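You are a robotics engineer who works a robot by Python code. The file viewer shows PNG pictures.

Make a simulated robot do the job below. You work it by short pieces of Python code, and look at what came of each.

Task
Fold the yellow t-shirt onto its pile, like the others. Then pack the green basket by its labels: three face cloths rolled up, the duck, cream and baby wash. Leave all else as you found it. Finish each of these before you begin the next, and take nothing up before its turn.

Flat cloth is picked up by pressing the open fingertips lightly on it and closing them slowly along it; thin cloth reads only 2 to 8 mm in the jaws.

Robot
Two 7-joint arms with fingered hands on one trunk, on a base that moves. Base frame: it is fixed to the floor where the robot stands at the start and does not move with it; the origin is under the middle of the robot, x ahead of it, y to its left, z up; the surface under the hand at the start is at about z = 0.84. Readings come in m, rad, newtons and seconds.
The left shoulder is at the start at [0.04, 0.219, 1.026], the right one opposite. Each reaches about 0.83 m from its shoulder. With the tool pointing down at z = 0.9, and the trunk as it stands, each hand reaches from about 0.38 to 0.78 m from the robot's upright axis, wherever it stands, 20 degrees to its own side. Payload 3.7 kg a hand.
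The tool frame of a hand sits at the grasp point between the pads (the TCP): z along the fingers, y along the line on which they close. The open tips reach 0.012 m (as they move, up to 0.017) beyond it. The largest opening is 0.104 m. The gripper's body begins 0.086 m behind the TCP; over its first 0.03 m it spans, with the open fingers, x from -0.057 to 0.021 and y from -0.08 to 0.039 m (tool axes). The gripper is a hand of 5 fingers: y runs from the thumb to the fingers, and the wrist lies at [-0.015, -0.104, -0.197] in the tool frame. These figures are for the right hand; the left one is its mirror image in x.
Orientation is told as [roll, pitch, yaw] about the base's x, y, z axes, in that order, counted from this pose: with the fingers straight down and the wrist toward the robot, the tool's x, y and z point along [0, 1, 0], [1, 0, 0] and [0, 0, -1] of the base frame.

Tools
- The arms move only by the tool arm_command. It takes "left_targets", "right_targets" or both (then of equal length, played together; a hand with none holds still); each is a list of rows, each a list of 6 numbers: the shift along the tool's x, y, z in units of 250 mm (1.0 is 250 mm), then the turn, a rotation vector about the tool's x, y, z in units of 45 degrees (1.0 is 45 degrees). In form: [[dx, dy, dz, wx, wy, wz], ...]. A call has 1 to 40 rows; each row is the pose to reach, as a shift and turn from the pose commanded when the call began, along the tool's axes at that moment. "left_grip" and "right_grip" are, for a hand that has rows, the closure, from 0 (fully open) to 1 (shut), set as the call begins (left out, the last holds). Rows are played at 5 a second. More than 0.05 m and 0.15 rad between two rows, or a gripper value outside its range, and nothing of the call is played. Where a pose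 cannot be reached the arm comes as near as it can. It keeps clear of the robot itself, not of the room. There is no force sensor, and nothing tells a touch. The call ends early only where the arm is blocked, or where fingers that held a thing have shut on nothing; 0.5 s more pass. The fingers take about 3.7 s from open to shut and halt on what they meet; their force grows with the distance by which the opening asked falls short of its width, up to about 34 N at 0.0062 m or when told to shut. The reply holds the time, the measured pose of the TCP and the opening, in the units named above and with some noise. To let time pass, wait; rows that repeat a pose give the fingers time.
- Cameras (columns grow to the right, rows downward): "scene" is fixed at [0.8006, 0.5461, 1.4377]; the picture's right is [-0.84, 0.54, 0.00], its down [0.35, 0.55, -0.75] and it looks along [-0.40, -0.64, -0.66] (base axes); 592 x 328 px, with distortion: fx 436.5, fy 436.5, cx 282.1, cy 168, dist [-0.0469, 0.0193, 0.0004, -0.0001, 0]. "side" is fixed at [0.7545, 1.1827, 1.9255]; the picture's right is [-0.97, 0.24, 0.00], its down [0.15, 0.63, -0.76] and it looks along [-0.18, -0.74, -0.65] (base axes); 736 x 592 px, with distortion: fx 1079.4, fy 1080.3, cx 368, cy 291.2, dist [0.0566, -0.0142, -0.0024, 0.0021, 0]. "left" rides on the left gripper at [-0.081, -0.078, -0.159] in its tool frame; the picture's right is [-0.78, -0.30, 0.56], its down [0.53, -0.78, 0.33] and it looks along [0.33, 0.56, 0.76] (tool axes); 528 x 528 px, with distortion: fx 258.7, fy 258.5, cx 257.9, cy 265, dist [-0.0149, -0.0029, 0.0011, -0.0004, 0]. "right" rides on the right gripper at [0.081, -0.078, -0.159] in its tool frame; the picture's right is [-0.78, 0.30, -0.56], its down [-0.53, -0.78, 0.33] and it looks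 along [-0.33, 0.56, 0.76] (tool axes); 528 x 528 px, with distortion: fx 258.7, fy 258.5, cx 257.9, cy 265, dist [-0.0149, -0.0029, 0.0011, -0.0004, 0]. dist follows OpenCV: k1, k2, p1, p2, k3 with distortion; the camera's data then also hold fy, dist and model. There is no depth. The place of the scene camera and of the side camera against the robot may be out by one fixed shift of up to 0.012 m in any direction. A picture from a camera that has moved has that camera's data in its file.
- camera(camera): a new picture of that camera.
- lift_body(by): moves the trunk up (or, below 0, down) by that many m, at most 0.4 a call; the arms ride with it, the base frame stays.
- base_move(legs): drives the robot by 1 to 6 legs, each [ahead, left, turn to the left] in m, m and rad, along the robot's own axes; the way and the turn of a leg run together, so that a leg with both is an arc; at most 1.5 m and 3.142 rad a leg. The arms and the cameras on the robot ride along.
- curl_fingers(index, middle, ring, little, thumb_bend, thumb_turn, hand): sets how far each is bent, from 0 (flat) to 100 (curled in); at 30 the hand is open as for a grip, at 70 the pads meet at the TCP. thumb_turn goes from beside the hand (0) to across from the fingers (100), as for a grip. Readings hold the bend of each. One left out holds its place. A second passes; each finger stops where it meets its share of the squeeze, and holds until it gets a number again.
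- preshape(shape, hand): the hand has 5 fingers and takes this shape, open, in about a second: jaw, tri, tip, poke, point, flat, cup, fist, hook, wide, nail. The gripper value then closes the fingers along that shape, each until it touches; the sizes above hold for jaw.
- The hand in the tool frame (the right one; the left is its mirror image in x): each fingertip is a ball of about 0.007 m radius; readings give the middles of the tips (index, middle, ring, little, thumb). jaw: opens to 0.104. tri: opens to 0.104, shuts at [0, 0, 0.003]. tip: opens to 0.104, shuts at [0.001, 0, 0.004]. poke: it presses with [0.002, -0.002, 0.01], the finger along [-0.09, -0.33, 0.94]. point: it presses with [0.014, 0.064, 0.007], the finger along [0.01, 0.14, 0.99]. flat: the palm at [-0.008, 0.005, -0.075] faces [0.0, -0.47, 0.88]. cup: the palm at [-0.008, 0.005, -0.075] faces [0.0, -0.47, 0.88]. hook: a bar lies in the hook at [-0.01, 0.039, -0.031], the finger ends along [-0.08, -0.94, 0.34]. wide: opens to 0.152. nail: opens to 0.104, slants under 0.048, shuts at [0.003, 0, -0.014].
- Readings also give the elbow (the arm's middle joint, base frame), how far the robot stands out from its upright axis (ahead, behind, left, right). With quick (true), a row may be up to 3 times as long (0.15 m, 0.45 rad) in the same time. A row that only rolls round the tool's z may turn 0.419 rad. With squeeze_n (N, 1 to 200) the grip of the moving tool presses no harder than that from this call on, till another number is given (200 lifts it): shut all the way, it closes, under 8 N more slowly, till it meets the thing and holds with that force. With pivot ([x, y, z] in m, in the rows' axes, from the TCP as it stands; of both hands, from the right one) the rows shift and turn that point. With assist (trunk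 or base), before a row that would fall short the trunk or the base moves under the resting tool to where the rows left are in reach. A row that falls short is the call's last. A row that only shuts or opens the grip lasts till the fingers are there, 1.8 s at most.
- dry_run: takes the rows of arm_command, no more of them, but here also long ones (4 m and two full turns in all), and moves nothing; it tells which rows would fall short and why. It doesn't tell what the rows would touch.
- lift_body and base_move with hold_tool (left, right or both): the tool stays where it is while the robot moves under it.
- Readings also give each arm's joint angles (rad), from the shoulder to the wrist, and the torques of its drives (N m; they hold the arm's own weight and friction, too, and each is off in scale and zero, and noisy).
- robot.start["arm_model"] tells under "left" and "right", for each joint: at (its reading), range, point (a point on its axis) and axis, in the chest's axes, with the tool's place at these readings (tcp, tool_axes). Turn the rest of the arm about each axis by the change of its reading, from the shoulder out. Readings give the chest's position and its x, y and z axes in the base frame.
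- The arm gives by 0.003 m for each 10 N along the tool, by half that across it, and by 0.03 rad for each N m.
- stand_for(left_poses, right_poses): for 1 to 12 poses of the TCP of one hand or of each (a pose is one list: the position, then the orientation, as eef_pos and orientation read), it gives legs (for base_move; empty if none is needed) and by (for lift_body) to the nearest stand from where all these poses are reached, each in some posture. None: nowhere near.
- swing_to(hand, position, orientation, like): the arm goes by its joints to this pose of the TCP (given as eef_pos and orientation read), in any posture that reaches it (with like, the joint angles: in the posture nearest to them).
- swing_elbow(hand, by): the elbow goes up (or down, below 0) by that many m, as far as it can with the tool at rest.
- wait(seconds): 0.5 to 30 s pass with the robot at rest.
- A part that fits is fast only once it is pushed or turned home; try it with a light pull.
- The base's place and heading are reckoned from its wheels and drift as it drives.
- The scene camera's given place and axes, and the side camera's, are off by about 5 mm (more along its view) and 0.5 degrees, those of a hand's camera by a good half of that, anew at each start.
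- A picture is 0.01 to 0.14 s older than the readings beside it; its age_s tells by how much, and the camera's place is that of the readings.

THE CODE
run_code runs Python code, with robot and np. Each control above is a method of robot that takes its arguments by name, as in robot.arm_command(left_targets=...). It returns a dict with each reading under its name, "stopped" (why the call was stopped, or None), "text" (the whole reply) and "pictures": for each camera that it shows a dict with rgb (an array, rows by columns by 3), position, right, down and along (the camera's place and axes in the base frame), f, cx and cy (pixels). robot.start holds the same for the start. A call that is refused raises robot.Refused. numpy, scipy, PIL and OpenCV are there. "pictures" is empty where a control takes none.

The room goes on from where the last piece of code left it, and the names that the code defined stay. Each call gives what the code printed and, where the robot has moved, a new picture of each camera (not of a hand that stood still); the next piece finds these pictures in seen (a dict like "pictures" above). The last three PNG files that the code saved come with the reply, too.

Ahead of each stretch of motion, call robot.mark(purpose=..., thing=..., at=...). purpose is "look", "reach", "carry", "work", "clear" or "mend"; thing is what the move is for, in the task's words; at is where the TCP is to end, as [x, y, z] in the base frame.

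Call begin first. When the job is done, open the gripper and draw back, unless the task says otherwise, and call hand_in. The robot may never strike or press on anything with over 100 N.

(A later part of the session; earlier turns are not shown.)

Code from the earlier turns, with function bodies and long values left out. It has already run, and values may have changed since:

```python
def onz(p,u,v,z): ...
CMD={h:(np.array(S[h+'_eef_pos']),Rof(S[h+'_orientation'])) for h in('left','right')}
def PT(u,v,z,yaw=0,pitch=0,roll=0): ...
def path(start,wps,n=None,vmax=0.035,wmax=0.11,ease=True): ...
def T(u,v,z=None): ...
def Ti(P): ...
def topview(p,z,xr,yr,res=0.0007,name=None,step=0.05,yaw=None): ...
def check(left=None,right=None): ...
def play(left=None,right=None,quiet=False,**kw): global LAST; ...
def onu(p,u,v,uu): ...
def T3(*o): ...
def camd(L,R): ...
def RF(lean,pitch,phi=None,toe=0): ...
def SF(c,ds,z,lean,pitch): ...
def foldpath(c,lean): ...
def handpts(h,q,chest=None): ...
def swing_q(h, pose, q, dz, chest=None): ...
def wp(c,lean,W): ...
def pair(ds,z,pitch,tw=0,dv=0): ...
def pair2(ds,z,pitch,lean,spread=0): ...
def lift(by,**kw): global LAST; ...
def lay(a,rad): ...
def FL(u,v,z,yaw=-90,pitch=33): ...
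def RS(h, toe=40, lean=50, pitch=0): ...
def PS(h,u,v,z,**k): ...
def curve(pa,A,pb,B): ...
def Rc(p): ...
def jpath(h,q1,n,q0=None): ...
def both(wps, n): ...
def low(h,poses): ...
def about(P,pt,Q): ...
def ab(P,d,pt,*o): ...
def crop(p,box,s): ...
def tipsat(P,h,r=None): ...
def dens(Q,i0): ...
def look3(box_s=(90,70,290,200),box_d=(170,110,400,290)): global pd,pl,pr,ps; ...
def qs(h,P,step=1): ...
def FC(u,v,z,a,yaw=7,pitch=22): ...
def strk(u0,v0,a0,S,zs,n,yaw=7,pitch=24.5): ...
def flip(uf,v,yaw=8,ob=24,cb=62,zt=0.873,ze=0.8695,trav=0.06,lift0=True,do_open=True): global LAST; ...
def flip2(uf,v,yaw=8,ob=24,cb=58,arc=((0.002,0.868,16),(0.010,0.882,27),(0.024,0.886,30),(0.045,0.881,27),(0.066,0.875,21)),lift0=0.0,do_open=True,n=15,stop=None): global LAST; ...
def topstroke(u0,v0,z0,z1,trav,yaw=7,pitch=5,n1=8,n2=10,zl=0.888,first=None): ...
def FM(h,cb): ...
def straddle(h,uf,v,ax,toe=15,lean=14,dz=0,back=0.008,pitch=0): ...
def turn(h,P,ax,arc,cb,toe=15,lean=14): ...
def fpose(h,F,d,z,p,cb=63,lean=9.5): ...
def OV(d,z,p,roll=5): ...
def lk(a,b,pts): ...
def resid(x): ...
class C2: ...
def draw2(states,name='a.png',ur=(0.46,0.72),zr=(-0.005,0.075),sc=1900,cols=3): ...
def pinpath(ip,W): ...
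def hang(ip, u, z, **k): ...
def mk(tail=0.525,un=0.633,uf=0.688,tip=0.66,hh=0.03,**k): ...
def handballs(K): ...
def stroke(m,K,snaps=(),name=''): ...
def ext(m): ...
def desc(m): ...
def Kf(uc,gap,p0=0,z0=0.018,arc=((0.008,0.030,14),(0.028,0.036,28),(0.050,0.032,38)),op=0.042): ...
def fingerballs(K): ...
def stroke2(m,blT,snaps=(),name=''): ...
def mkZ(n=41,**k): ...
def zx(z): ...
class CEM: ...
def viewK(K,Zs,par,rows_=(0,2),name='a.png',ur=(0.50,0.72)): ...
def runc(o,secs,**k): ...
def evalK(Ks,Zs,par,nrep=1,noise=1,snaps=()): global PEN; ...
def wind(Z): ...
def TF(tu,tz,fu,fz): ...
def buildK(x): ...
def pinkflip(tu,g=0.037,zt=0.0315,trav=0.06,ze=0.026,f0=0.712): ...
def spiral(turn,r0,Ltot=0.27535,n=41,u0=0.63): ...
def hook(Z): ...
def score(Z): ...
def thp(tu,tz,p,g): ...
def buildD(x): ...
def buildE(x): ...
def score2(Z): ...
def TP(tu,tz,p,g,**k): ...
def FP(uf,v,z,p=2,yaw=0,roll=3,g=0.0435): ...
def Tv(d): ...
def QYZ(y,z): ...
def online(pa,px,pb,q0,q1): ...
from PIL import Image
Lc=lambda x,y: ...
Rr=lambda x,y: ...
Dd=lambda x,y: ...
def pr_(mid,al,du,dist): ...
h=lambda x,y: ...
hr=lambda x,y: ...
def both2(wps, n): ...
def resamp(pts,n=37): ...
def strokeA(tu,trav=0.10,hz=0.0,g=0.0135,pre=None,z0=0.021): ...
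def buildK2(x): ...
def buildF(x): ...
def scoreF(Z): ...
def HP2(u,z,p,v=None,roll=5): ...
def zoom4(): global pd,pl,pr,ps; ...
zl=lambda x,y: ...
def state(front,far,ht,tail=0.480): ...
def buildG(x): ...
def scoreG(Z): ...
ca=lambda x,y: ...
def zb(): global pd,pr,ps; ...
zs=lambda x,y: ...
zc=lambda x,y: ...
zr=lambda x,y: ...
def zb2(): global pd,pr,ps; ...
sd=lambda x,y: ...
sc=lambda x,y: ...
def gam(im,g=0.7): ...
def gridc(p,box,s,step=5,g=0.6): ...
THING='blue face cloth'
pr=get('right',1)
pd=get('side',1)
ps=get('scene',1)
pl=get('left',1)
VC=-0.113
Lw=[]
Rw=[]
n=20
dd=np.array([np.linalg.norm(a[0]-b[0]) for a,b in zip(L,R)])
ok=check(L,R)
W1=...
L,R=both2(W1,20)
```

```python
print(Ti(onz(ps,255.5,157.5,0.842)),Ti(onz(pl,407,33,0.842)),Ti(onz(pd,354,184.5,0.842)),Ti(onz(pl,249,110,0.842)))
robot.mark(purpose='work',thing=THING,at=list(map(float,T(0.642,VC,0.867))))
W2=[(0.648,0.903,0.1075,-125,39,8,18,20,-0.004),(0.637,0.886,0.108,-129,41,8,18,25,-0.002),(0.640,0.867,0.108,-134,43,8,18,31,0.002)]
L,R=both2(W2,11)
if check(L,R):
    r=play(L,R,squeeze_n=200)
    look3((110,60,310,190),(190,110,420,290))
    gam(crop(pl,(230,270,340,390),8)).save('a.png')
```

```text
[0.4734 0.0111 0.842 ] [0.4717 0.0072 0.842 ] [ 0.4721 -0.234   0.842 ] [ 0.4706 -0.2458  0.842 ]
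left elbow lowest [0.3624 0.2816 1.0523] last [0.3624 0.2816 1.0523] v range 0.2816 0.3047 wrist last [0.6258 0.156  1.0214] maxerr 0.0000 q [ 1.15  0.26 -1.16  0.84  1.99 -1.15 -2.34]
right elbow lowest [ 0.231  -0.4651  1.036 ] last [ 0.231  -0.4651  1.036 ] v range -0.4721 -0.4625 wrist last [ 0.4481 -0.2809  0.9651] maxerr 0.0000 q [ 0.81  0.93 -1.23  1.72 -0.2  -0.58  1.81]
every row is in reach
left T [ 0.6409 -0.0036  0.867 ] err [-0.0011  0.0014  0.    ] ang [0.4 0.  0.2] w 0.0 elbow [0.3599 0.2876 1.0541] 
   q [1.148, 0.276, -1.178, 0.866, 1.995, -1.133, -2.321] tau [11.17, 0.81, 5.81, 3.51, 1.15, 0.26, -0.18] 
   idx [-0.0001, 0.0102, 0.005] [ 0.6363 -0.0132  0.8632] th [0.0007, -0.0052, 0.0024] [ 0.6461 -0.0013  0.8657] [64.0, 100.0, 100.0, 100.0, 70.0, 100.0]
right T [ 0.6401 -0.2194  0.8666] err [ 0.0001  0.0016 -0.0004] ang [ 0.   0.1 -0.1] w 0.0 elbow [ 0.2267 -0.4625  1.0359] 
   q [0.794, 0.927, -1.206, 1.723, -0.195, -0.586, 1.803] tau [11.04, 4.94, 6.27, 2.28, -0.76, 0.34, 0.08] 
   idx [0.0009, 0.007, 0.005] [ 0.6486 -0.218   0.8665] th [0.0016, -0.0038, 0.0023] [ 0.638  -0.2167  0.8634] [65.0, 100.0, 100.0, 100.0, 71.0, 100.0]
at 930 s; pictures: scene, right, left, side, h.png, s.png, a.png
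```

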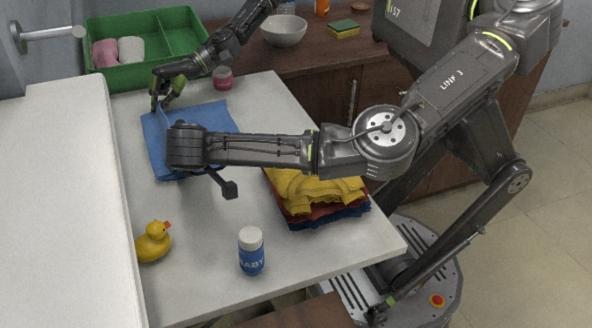

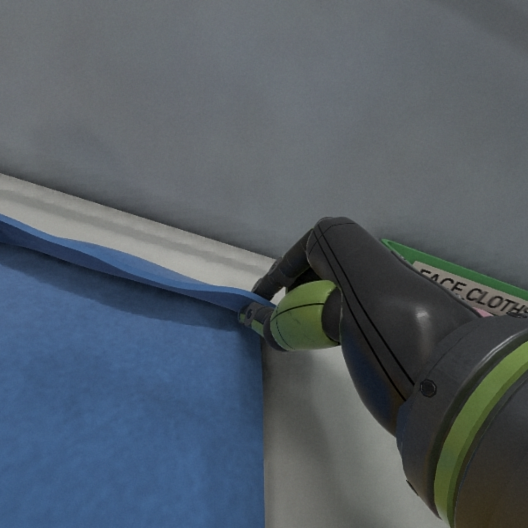

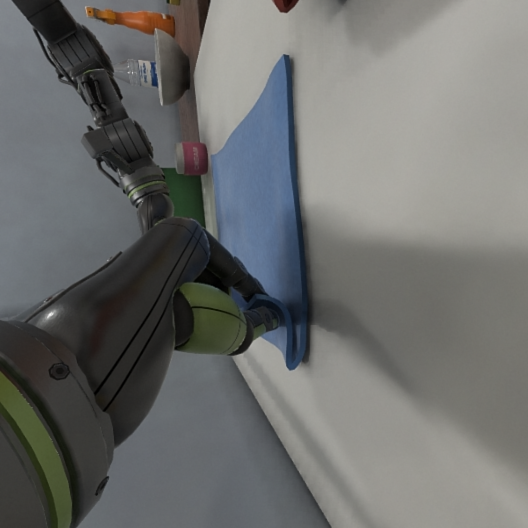

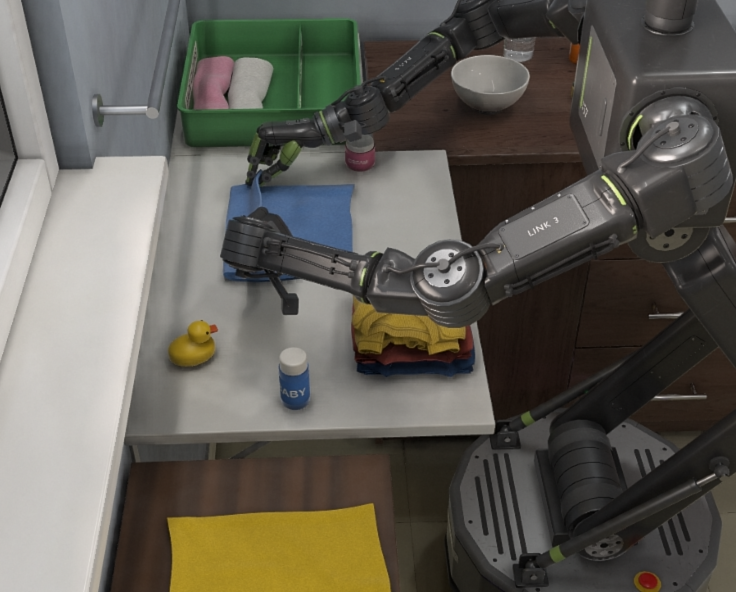

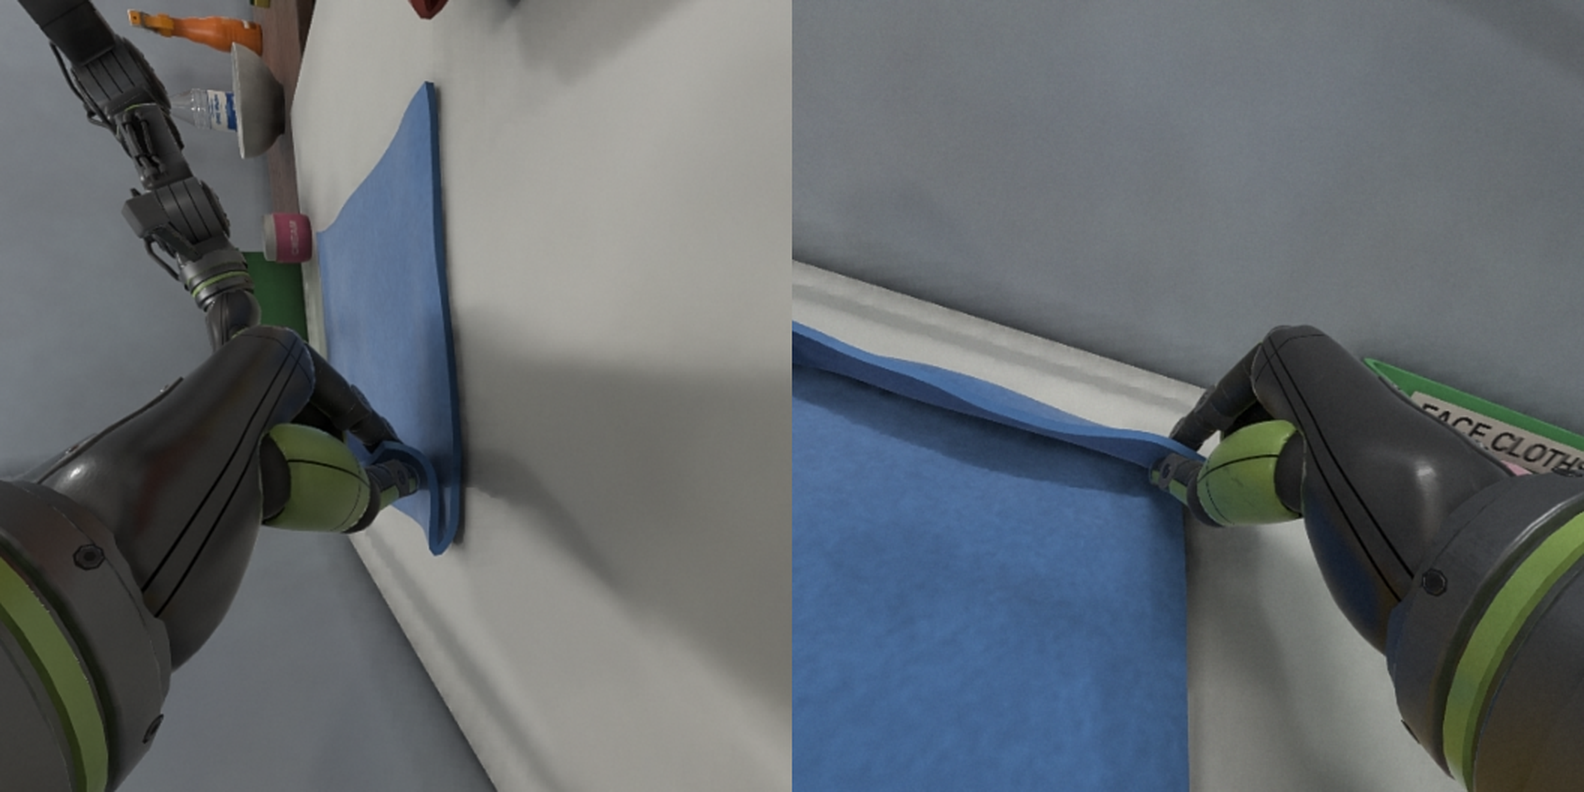

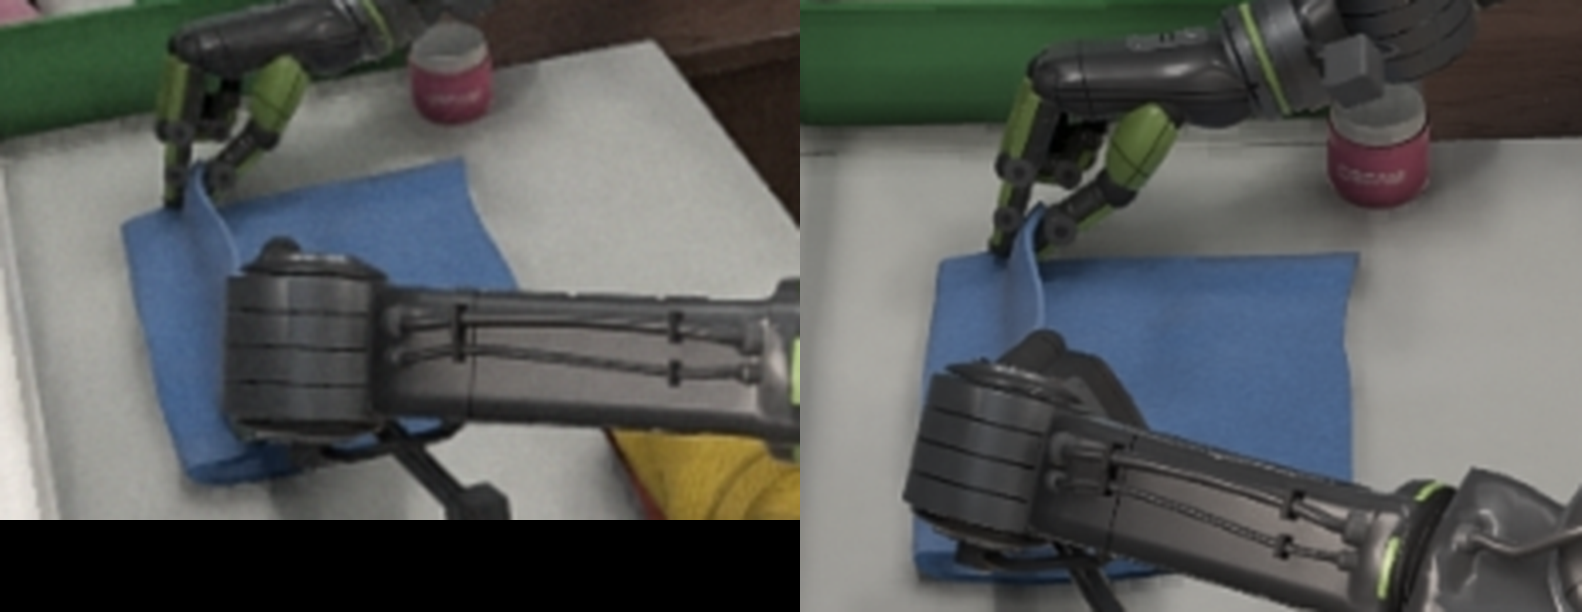

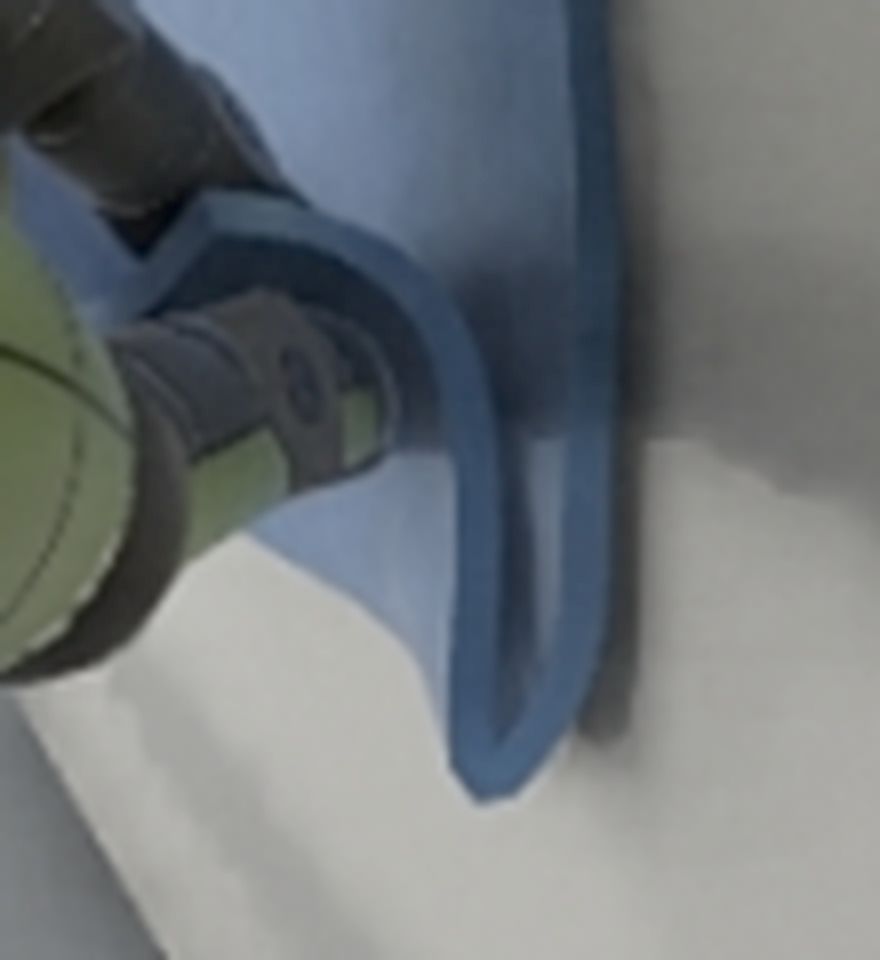

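```python
Lp=PT(0.60,0.085,0.935,-130,0,41)
robot.mark(purpose='clear',thing=THING,at=list(map(float,Lp[0])))
L=[CMD['left']]*3+path(CMD['left'],[PT(0.628,0.025,0.878,-134,0,43),Lp],n=9)
R=[CMD['right']]*3+path(CMD['right'],[PS('right',0.631,-0.247,0.877,toe=8,lean=17,pitch=28),PS('right',0.635,-0.25,0.92,toe=5,lean=12,pitch=18)],n=9)
if check(L,R):
    r=play(L,R,left_grip=0.8,right_grip=0.8)
    zoom4()
    a=topview(pr,0.85,(0.44,0.74),(-0.28,0.06),res=0.0005); b=topview(pd,0.85,(0.44,0.74),(-0.28,0.06),res=0.0005)
    W=Image.new('RGB',(a.width*2,a.height)); W.paste(a,(0,0)); W.paste(b,(a.width,0)); gam(W).save('t.png')
```

```text
left elbow lowest [0.3546 0.3074 1.053 ] last [0.3239 0.3891 1.0781] v range 0.2811 0.3891 wrist last [0.5768 0.2409 1.0936] maxerr 0.0000 q [ 1.17  0.63 -1.15  1.31  2.01 -1.15 -2.07]
right elbow lowest [ 0.2295 -0.464   1.0342] last [ 0.2499 -0.4819  1.1115] v range -0.484 -0.464 wrist last [ 0.4727 -0.2963  1.0668] maxerr 0.0000 q [ 1.21  1.02 -1.45  1.78  0.53 -0.73  1.33]
every row is in reach
left T [0.5993 0.087  0.9346] err [-0.0007  0.002  -0.0004] ang [-0.1  0.2 -0.2] w 0.0196 elbow [0.3218 0.3924 1.0768] 
   q [1.168, 0.635, -1.143, 1.319, 2.012, -1.154, -2.068] tau [10.0, 1.57, 7.51, 2.44, 1.25, 0.34, -0.25] 
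   idx [-0.0001, 0.0181, 0.0043] [0.5897 0.0714 0.9314] th [-0.0004, -0.0181, 0.0031] [0.6123 0.0997 0.9319] [61.0, 93.0, 95.0, 96.0, 63.0, 100.0]
right T [ 0.635  -0.2476  0.9206] err [0.     0.0024 0.0006] ang [-0.1 -0.1 -0.2] w 0.0215 elbow [ 0.2476 -0.4798  1.1131] 
   q [1.22, 1.023, -1.45, 1.785, 0.52, -0.74, 1.339] tau [12.04, 3.36, 6.36, 0.76, -0.71, 0.59, 0.11] 
   idx [0.0004, 0.0177, 0.0037] [ 0.653  -0.2481  0.9228] th [0.0002, -0.0186, 0.0036] [ 0.6186 -0.245   0.9115] [61.0, 93.0, 95.0, 96.0, 63.0, 100.0]
at 933 s; pictures: scene, right, left, side, a.png, t.png
```

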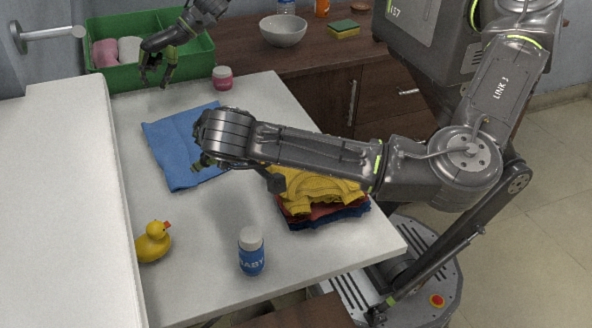

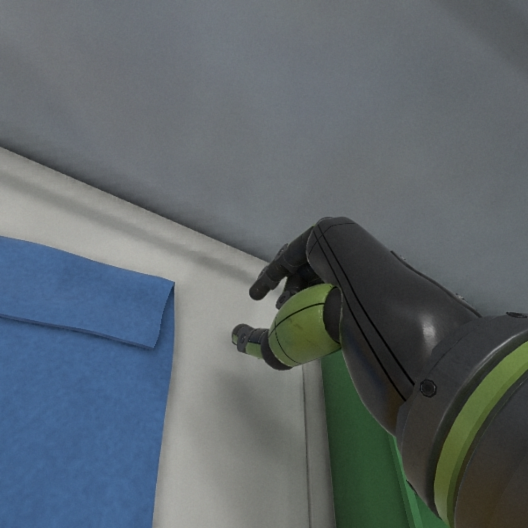

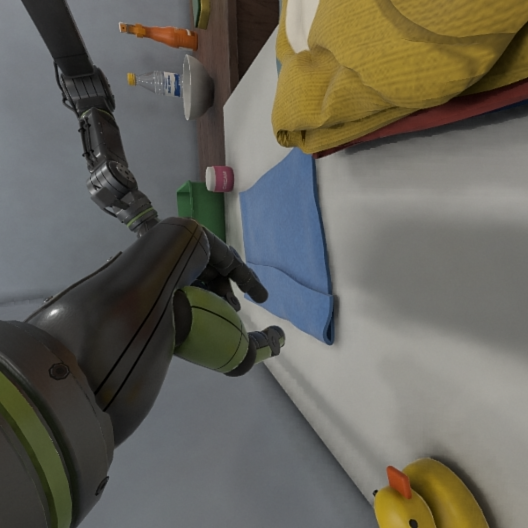

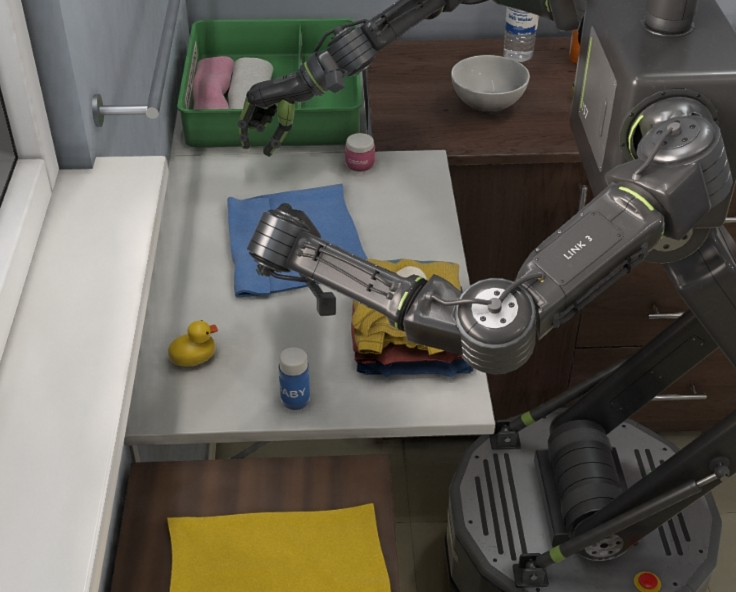

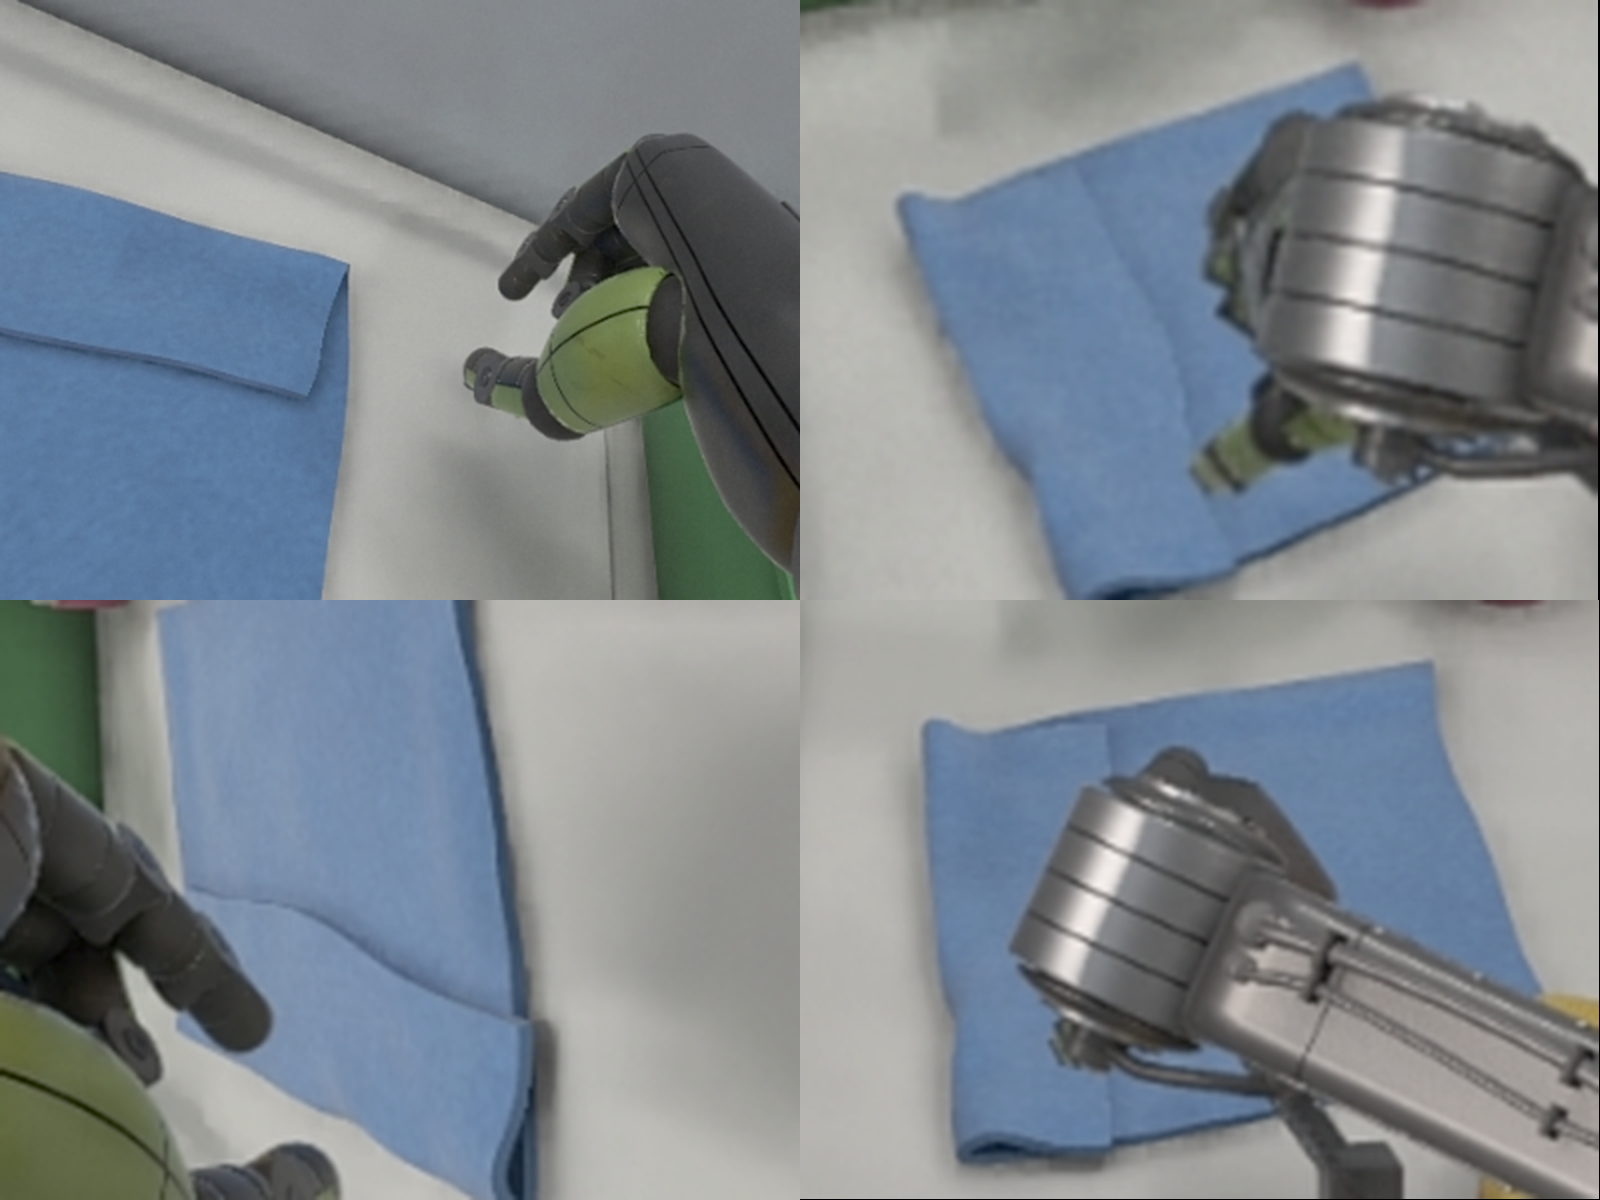

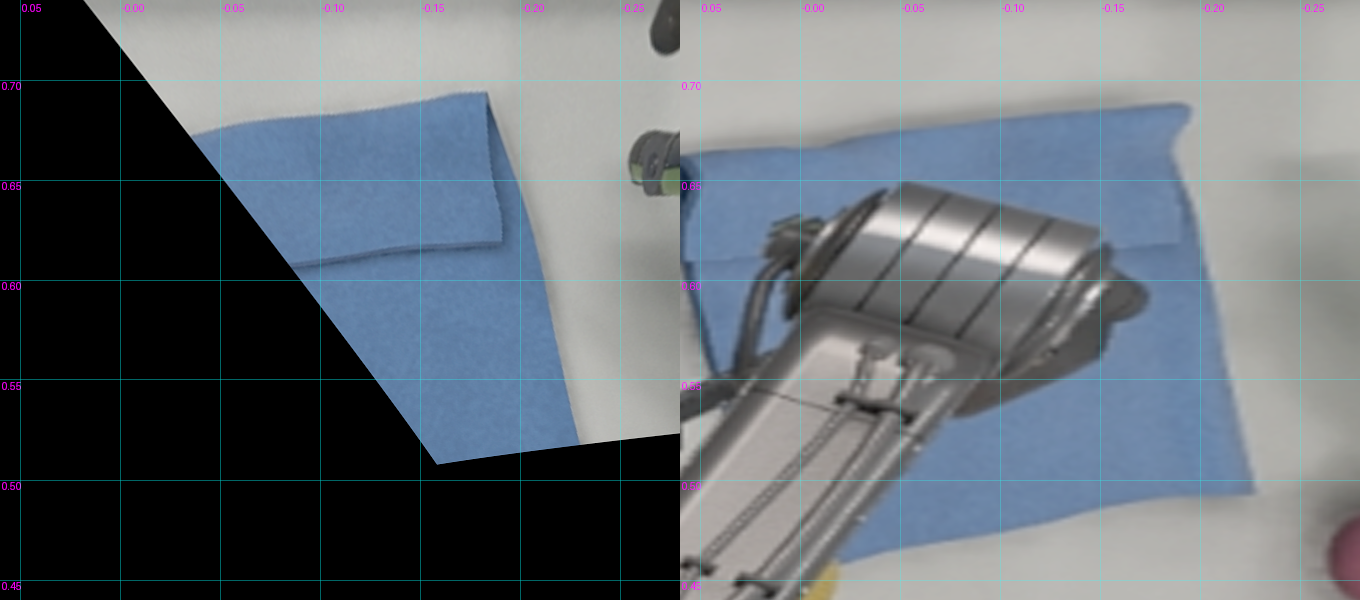

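```python
VR=-0.052; YR=9; SL=0.16
def HP2(u,z,p,v=None,roll=5): return PT(u,(VR+(u-0.66)*SL) if v is None else v,0.838+0.004+z,YR,p,roll)
S0=HP2(0.659,0.0142,-5)
robot.mark(purpose='reach',thing=THING,at=list(map(float,S0[0])))
LAST=robot.preshape(shape='jaw',hand='right')
R=path(CMD['right'],[HP2(0.652,0.068,3,v=-0.14),HP2(0.661,0.042,-4),S0],n=15)
L=path(CMD['left'],[PT(0.60,0.125,0.94,-130,0,41)],n=8); L+=[L[-1]]*7
if check(L,R):
    r=play(L,R,right_grip=0.65,squeeze_n=10)
    print(tipsat(CMD['right'],'right'))
    zoom4()
```

```text
left elbow lowest [0.3228 0.3912 1.0774] last [0.3124 0.407  1.0813] v range 0.3912 0.407 wrist last [0.5768 0.2809 1.0986] maxerr 0.0000 q [ 1.16  0.7  -1.12  1.29  2.05 -1.21 -2.13]
right elbow lowest [ 0.3766 -0.3052  1.1085] last [ 0.3766 -0.3052  1.1085] v range -0.4749 -0.3052 wrist last [ 0.578  -0.0975  1.0597] maxerr 0.0000 q [ 1.36  0.33 -1.59  1.18  1.05 -0.96  0.89]
every row is in reach
left T [0.5998 0.126  0.9395] err [-0.0002  0.001  -0.0005] ang [-0.1  0.2  0.2] w 0.0196 elbow [0.3102 0.4104 1.0841] 
   q [1.173, 0.705, -1.136, 1.309, 2.061, -1.199, -2.122] tau [9.83, 3.05, 7.59, 2.56, 1.27, 0.34, -0.26] 
   idx [-0.0001, 0.0181, 0.0043] [0.5903 0.1104 0.9363] th [-0.0004, -0.0181, 0.0031] [0.6127 0.1388 0.9368] [61.0, 93.0, 95.0, 96.0, 63.0, 100.0]
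right T [ 0.6601 -0.0492  0.8586] err [0.0011 0.003  0.0024] ang [ 0.2 -0.2  0. ] w 0.0374 elbow [ 0.3745 -0.3058  1.1099] 
   q [1.361, 0.339, -1.583, 1.197, 1.045, -0.963, 0.89] tau [15.22, 1.04, 3.78, 0.37, -0.35, 0.12, 0.08] 
   idx [0.0057, 0.0246, 0.0025] [ 0.6833 -0.0395  0.8546] th [-0.0002, -0.0259, 0.0028] [ 0.6344 -0.0532  0.858 ] [56.0, 57.0, 56.0, 56.0, 56.0, 100.0]
[[ 0.6821 -0.0425  0.8521]
 [ 0.6845 -0.0599  0.8493]
 [ 0.6885 -0.0745  0.8514]
 [ 0.6944 -0.0903  0.8625]
 [ 0.6333 -0.0562  0.8557]]
at 939 s; pictures: scene, right, left, side, a.png
```

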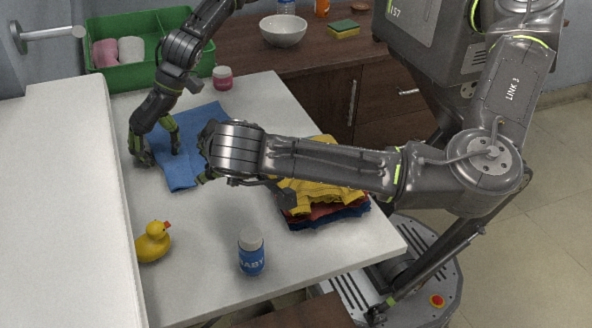

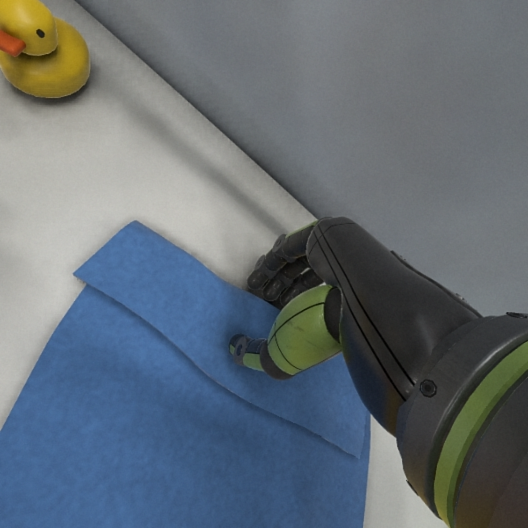

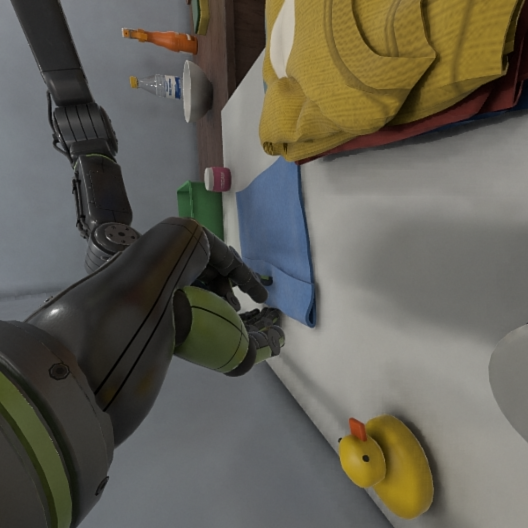

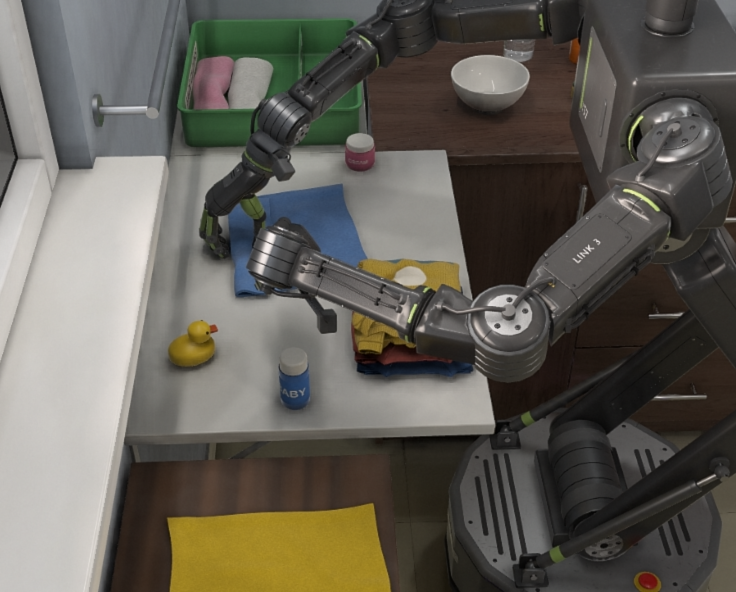

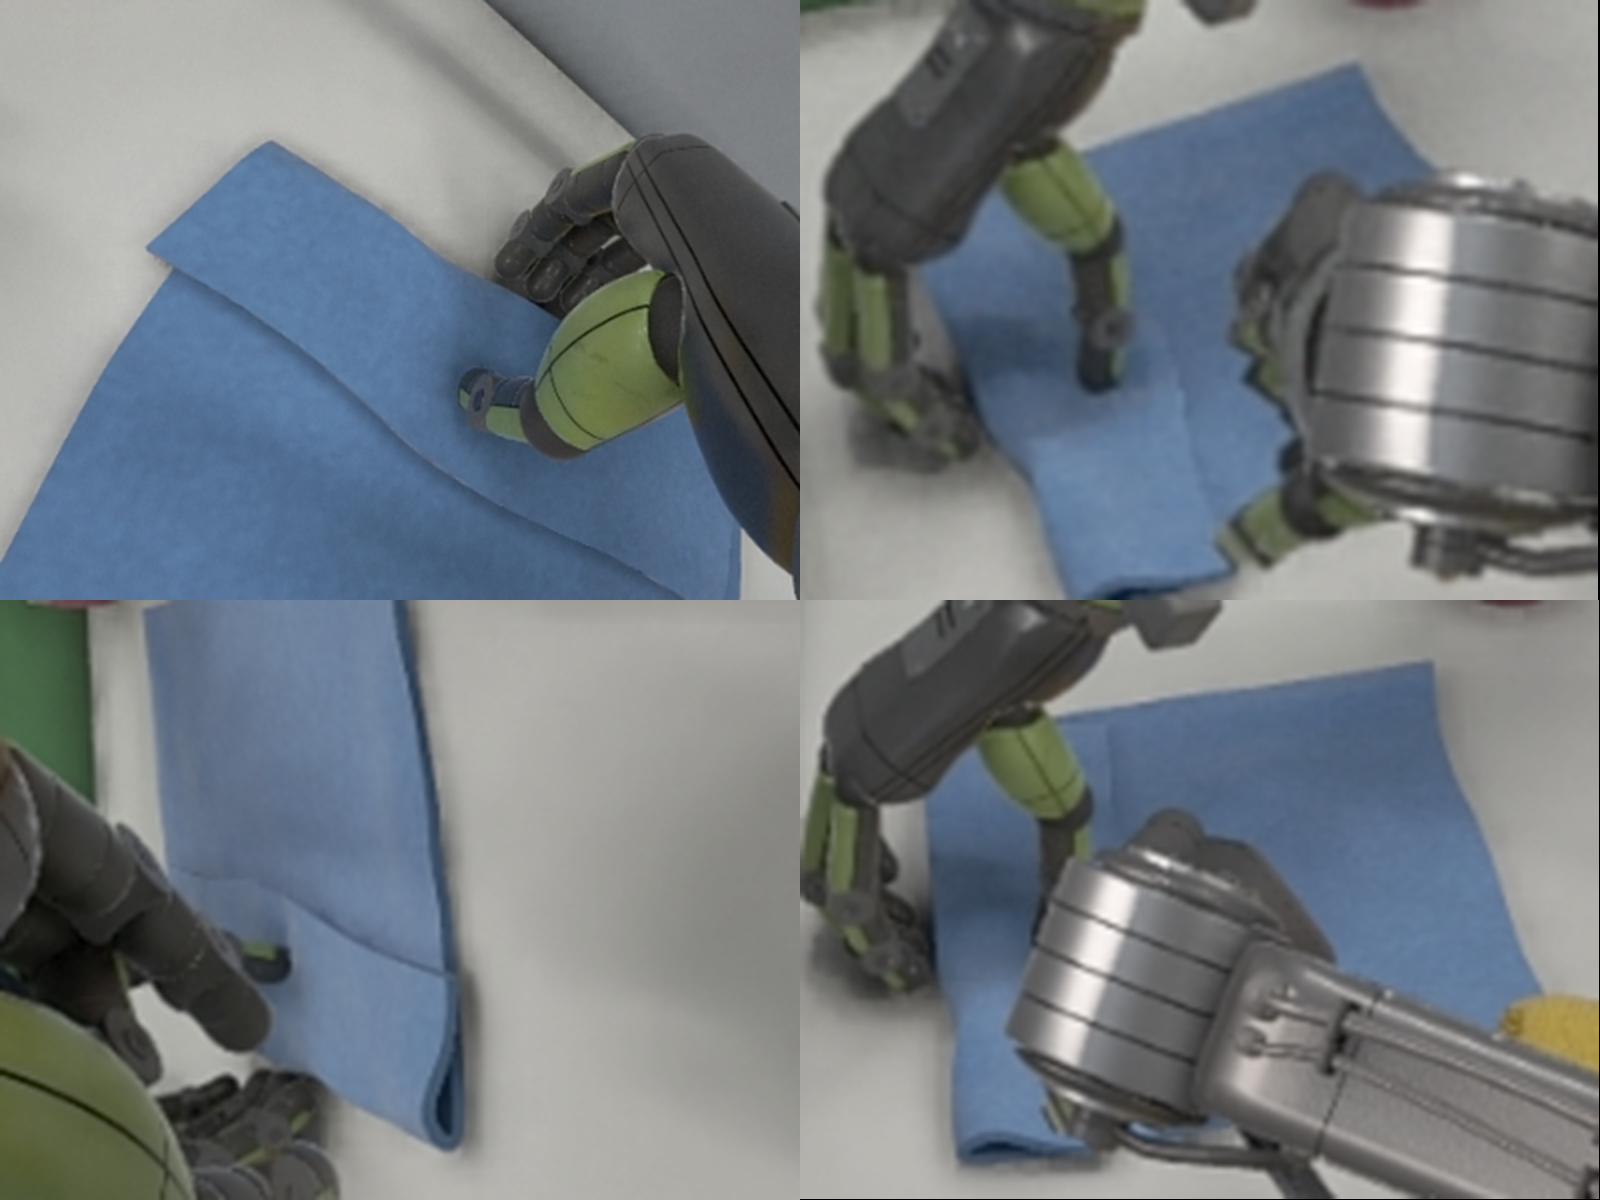

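```python
c=0.657
robot.mark(purpose='work',thing=THING,at=list(map(float,HP2(c-0.09,0.034,27)[0])))
R=path(CMD['right'],[HP2(0.658,0.0142,-9),HP2(c,0.0145,-18)],n=7); R+=[R[-1]]*2
r=play(right=R,right_grip=1,squeeze_n=10)
print(tipsat(CMD['right'],'right'))
zoom4()
```

```text
right T [ 0.657  -0.0498  0.8578] err [0.     0.0027 0.0013] ang [-0.   0.1  0. ] w 0.0 elbow [ 0.3848 -0.2599  1.114 ] 
   q [1.377, 0.19, -1.524, 0.88, 1.299, -1.136, 0.611] tau [16.13, 0.11, 3.64, 0.28, -0.15, 0.43, 0.04] 
   idx [0.0062, 0.0044, 0.0041] [ 0.659  -0.0429  0.8531] th [-0.0007, -0.0121, 0.0045] [ 0.6443 -0.0521  0.8572] [70.0, 70.0, 72.0, 72.0, 70.0, 100.0]
[[ 0.659  -0.0455  0.8518]
 [ 0.6601 -0.0635  0.8499]
 [ 0.6606 -0.0795  0.8534]
 [ 0.667  -0.0945  0.8637]
 [ 0.6443 -0.0548  0.8559]]
at 941 s; pictures: scene, right, side, a.png
```

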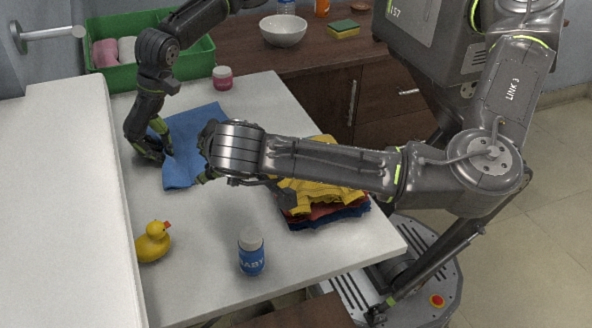

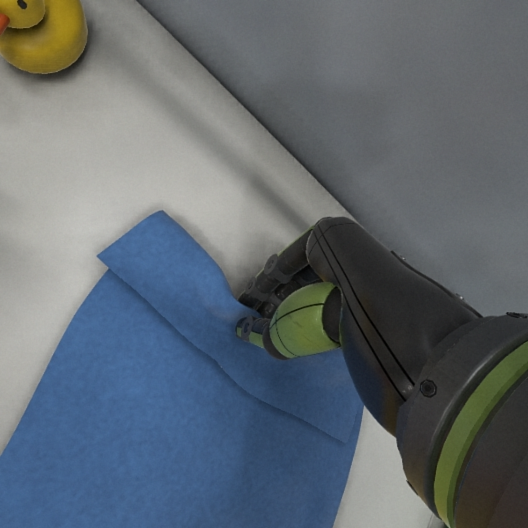

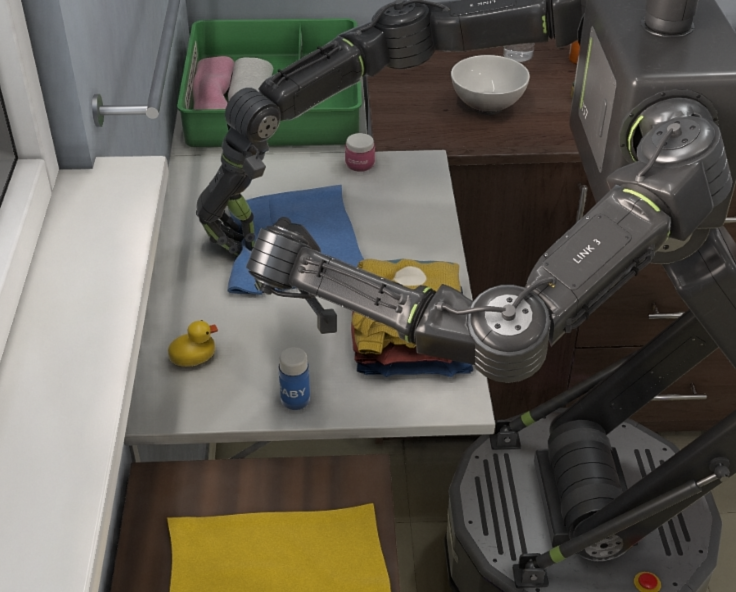

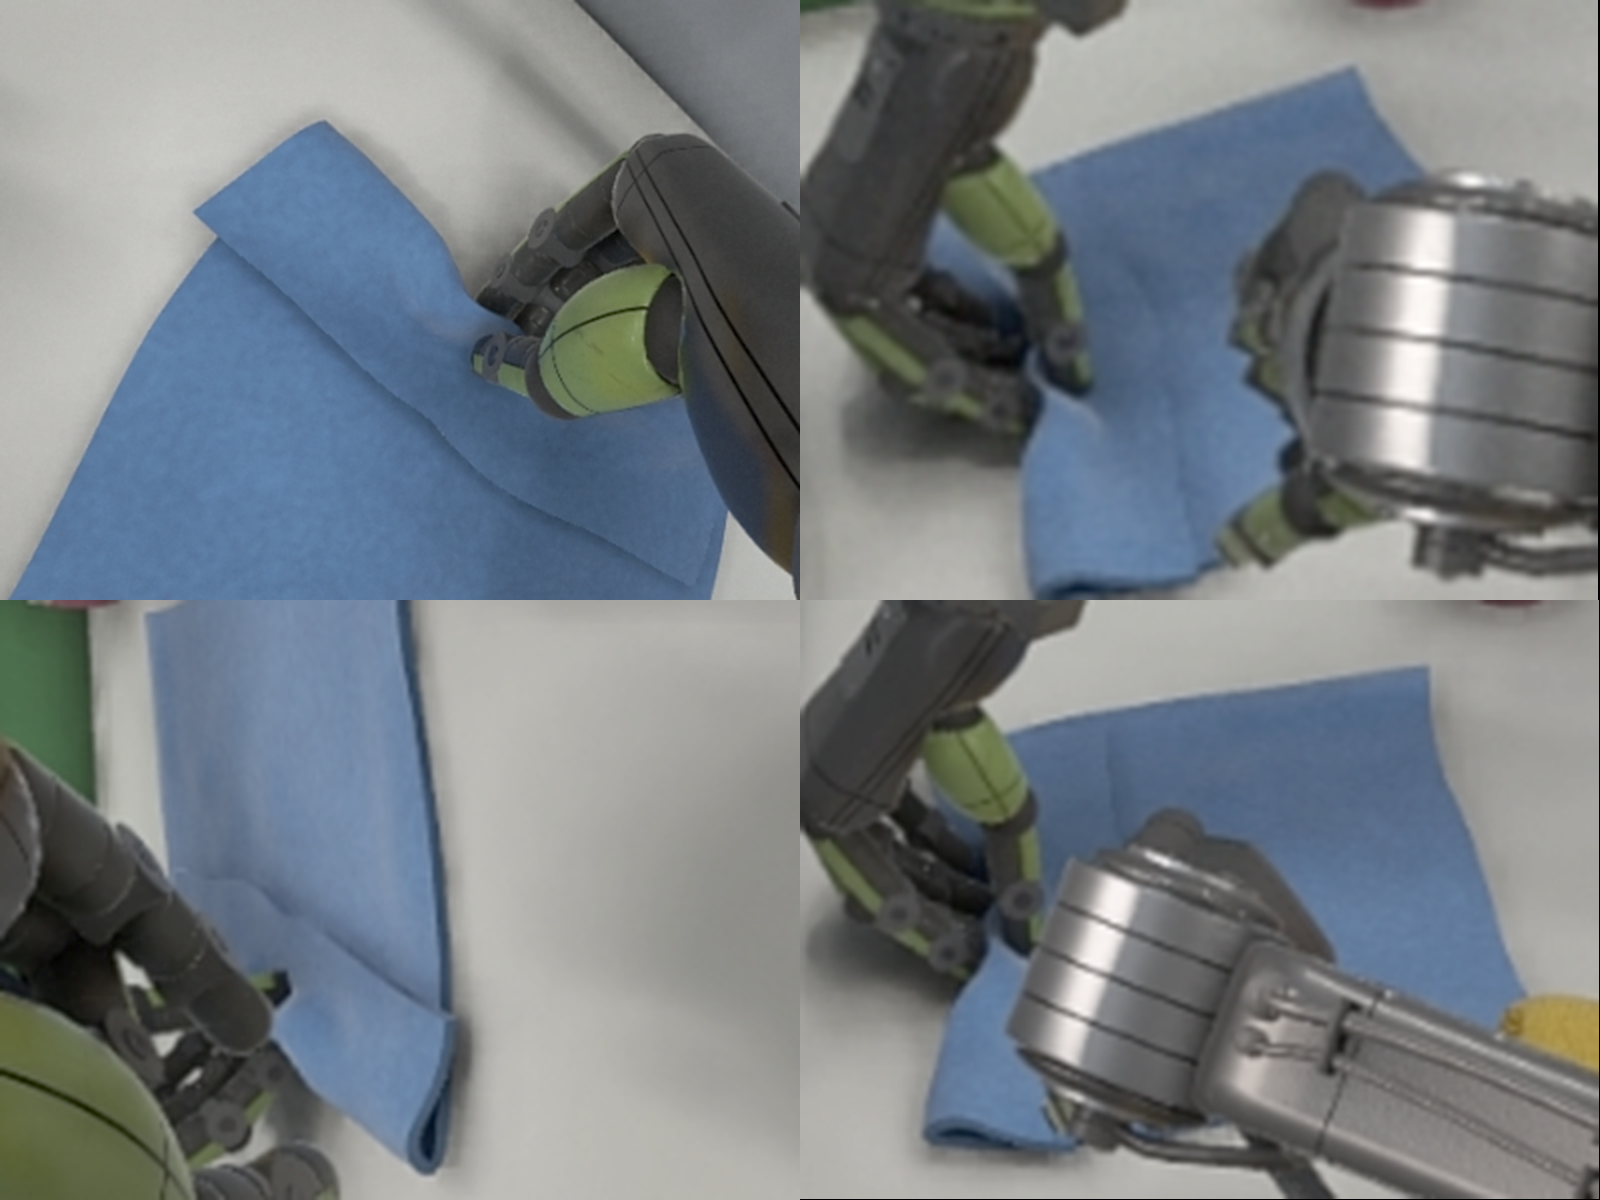

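```python
R=path(CMD['right'],[HP2(c-0.003,0.029,-14),HP2(c-0.020,0.044,-3),HP2(c-0.045,0.047,10),HP2(c-0.072,0.041,21),HP2(c-0.088,0.034,27)],n=13)
if check(right=R):
    r=play(right=R,squeeze_n=10)
    zoom4()
```

```text
right elbow lowest [ 0.3125 -0.4022  1.0612] last [ 0.3125 -0.4022  1.0612] v range -0.4022 -0.2763 wrist last [ 0.3945 -0.1267  1.0024] maxerr 0.0000 q [ 1.13  0.67 -1.64  1.96 -0.03 -1.08  1.62]
every row is in reach
right T [ 0.5695 -0.0647  0.876 ] err [0.0005 0.0019 0.    ] ang [-0.1  0.2 -0. ] w 0.0 elbow [ 0.3153 -0.4     1.068 ] 
   q [1.168, 0.668, -1.67, 1.969, -0.023, -1.091, 1.639] tau [12.42, 2.04, 5.38, 1.84, -0.74, 0.19, 0.04] 
   idx [0.006, 0.0083, 0.0055] [ 0.578  -0.0568  0.8753] th [-0.0008, -0.009, 0.0036] [ 0.5633 -0.0661  0.8687] [67.0, 70.0, 72.0, 72.0, 70.0, 100.0]
at 945 s; pictures: scene, right, side, a.png
```

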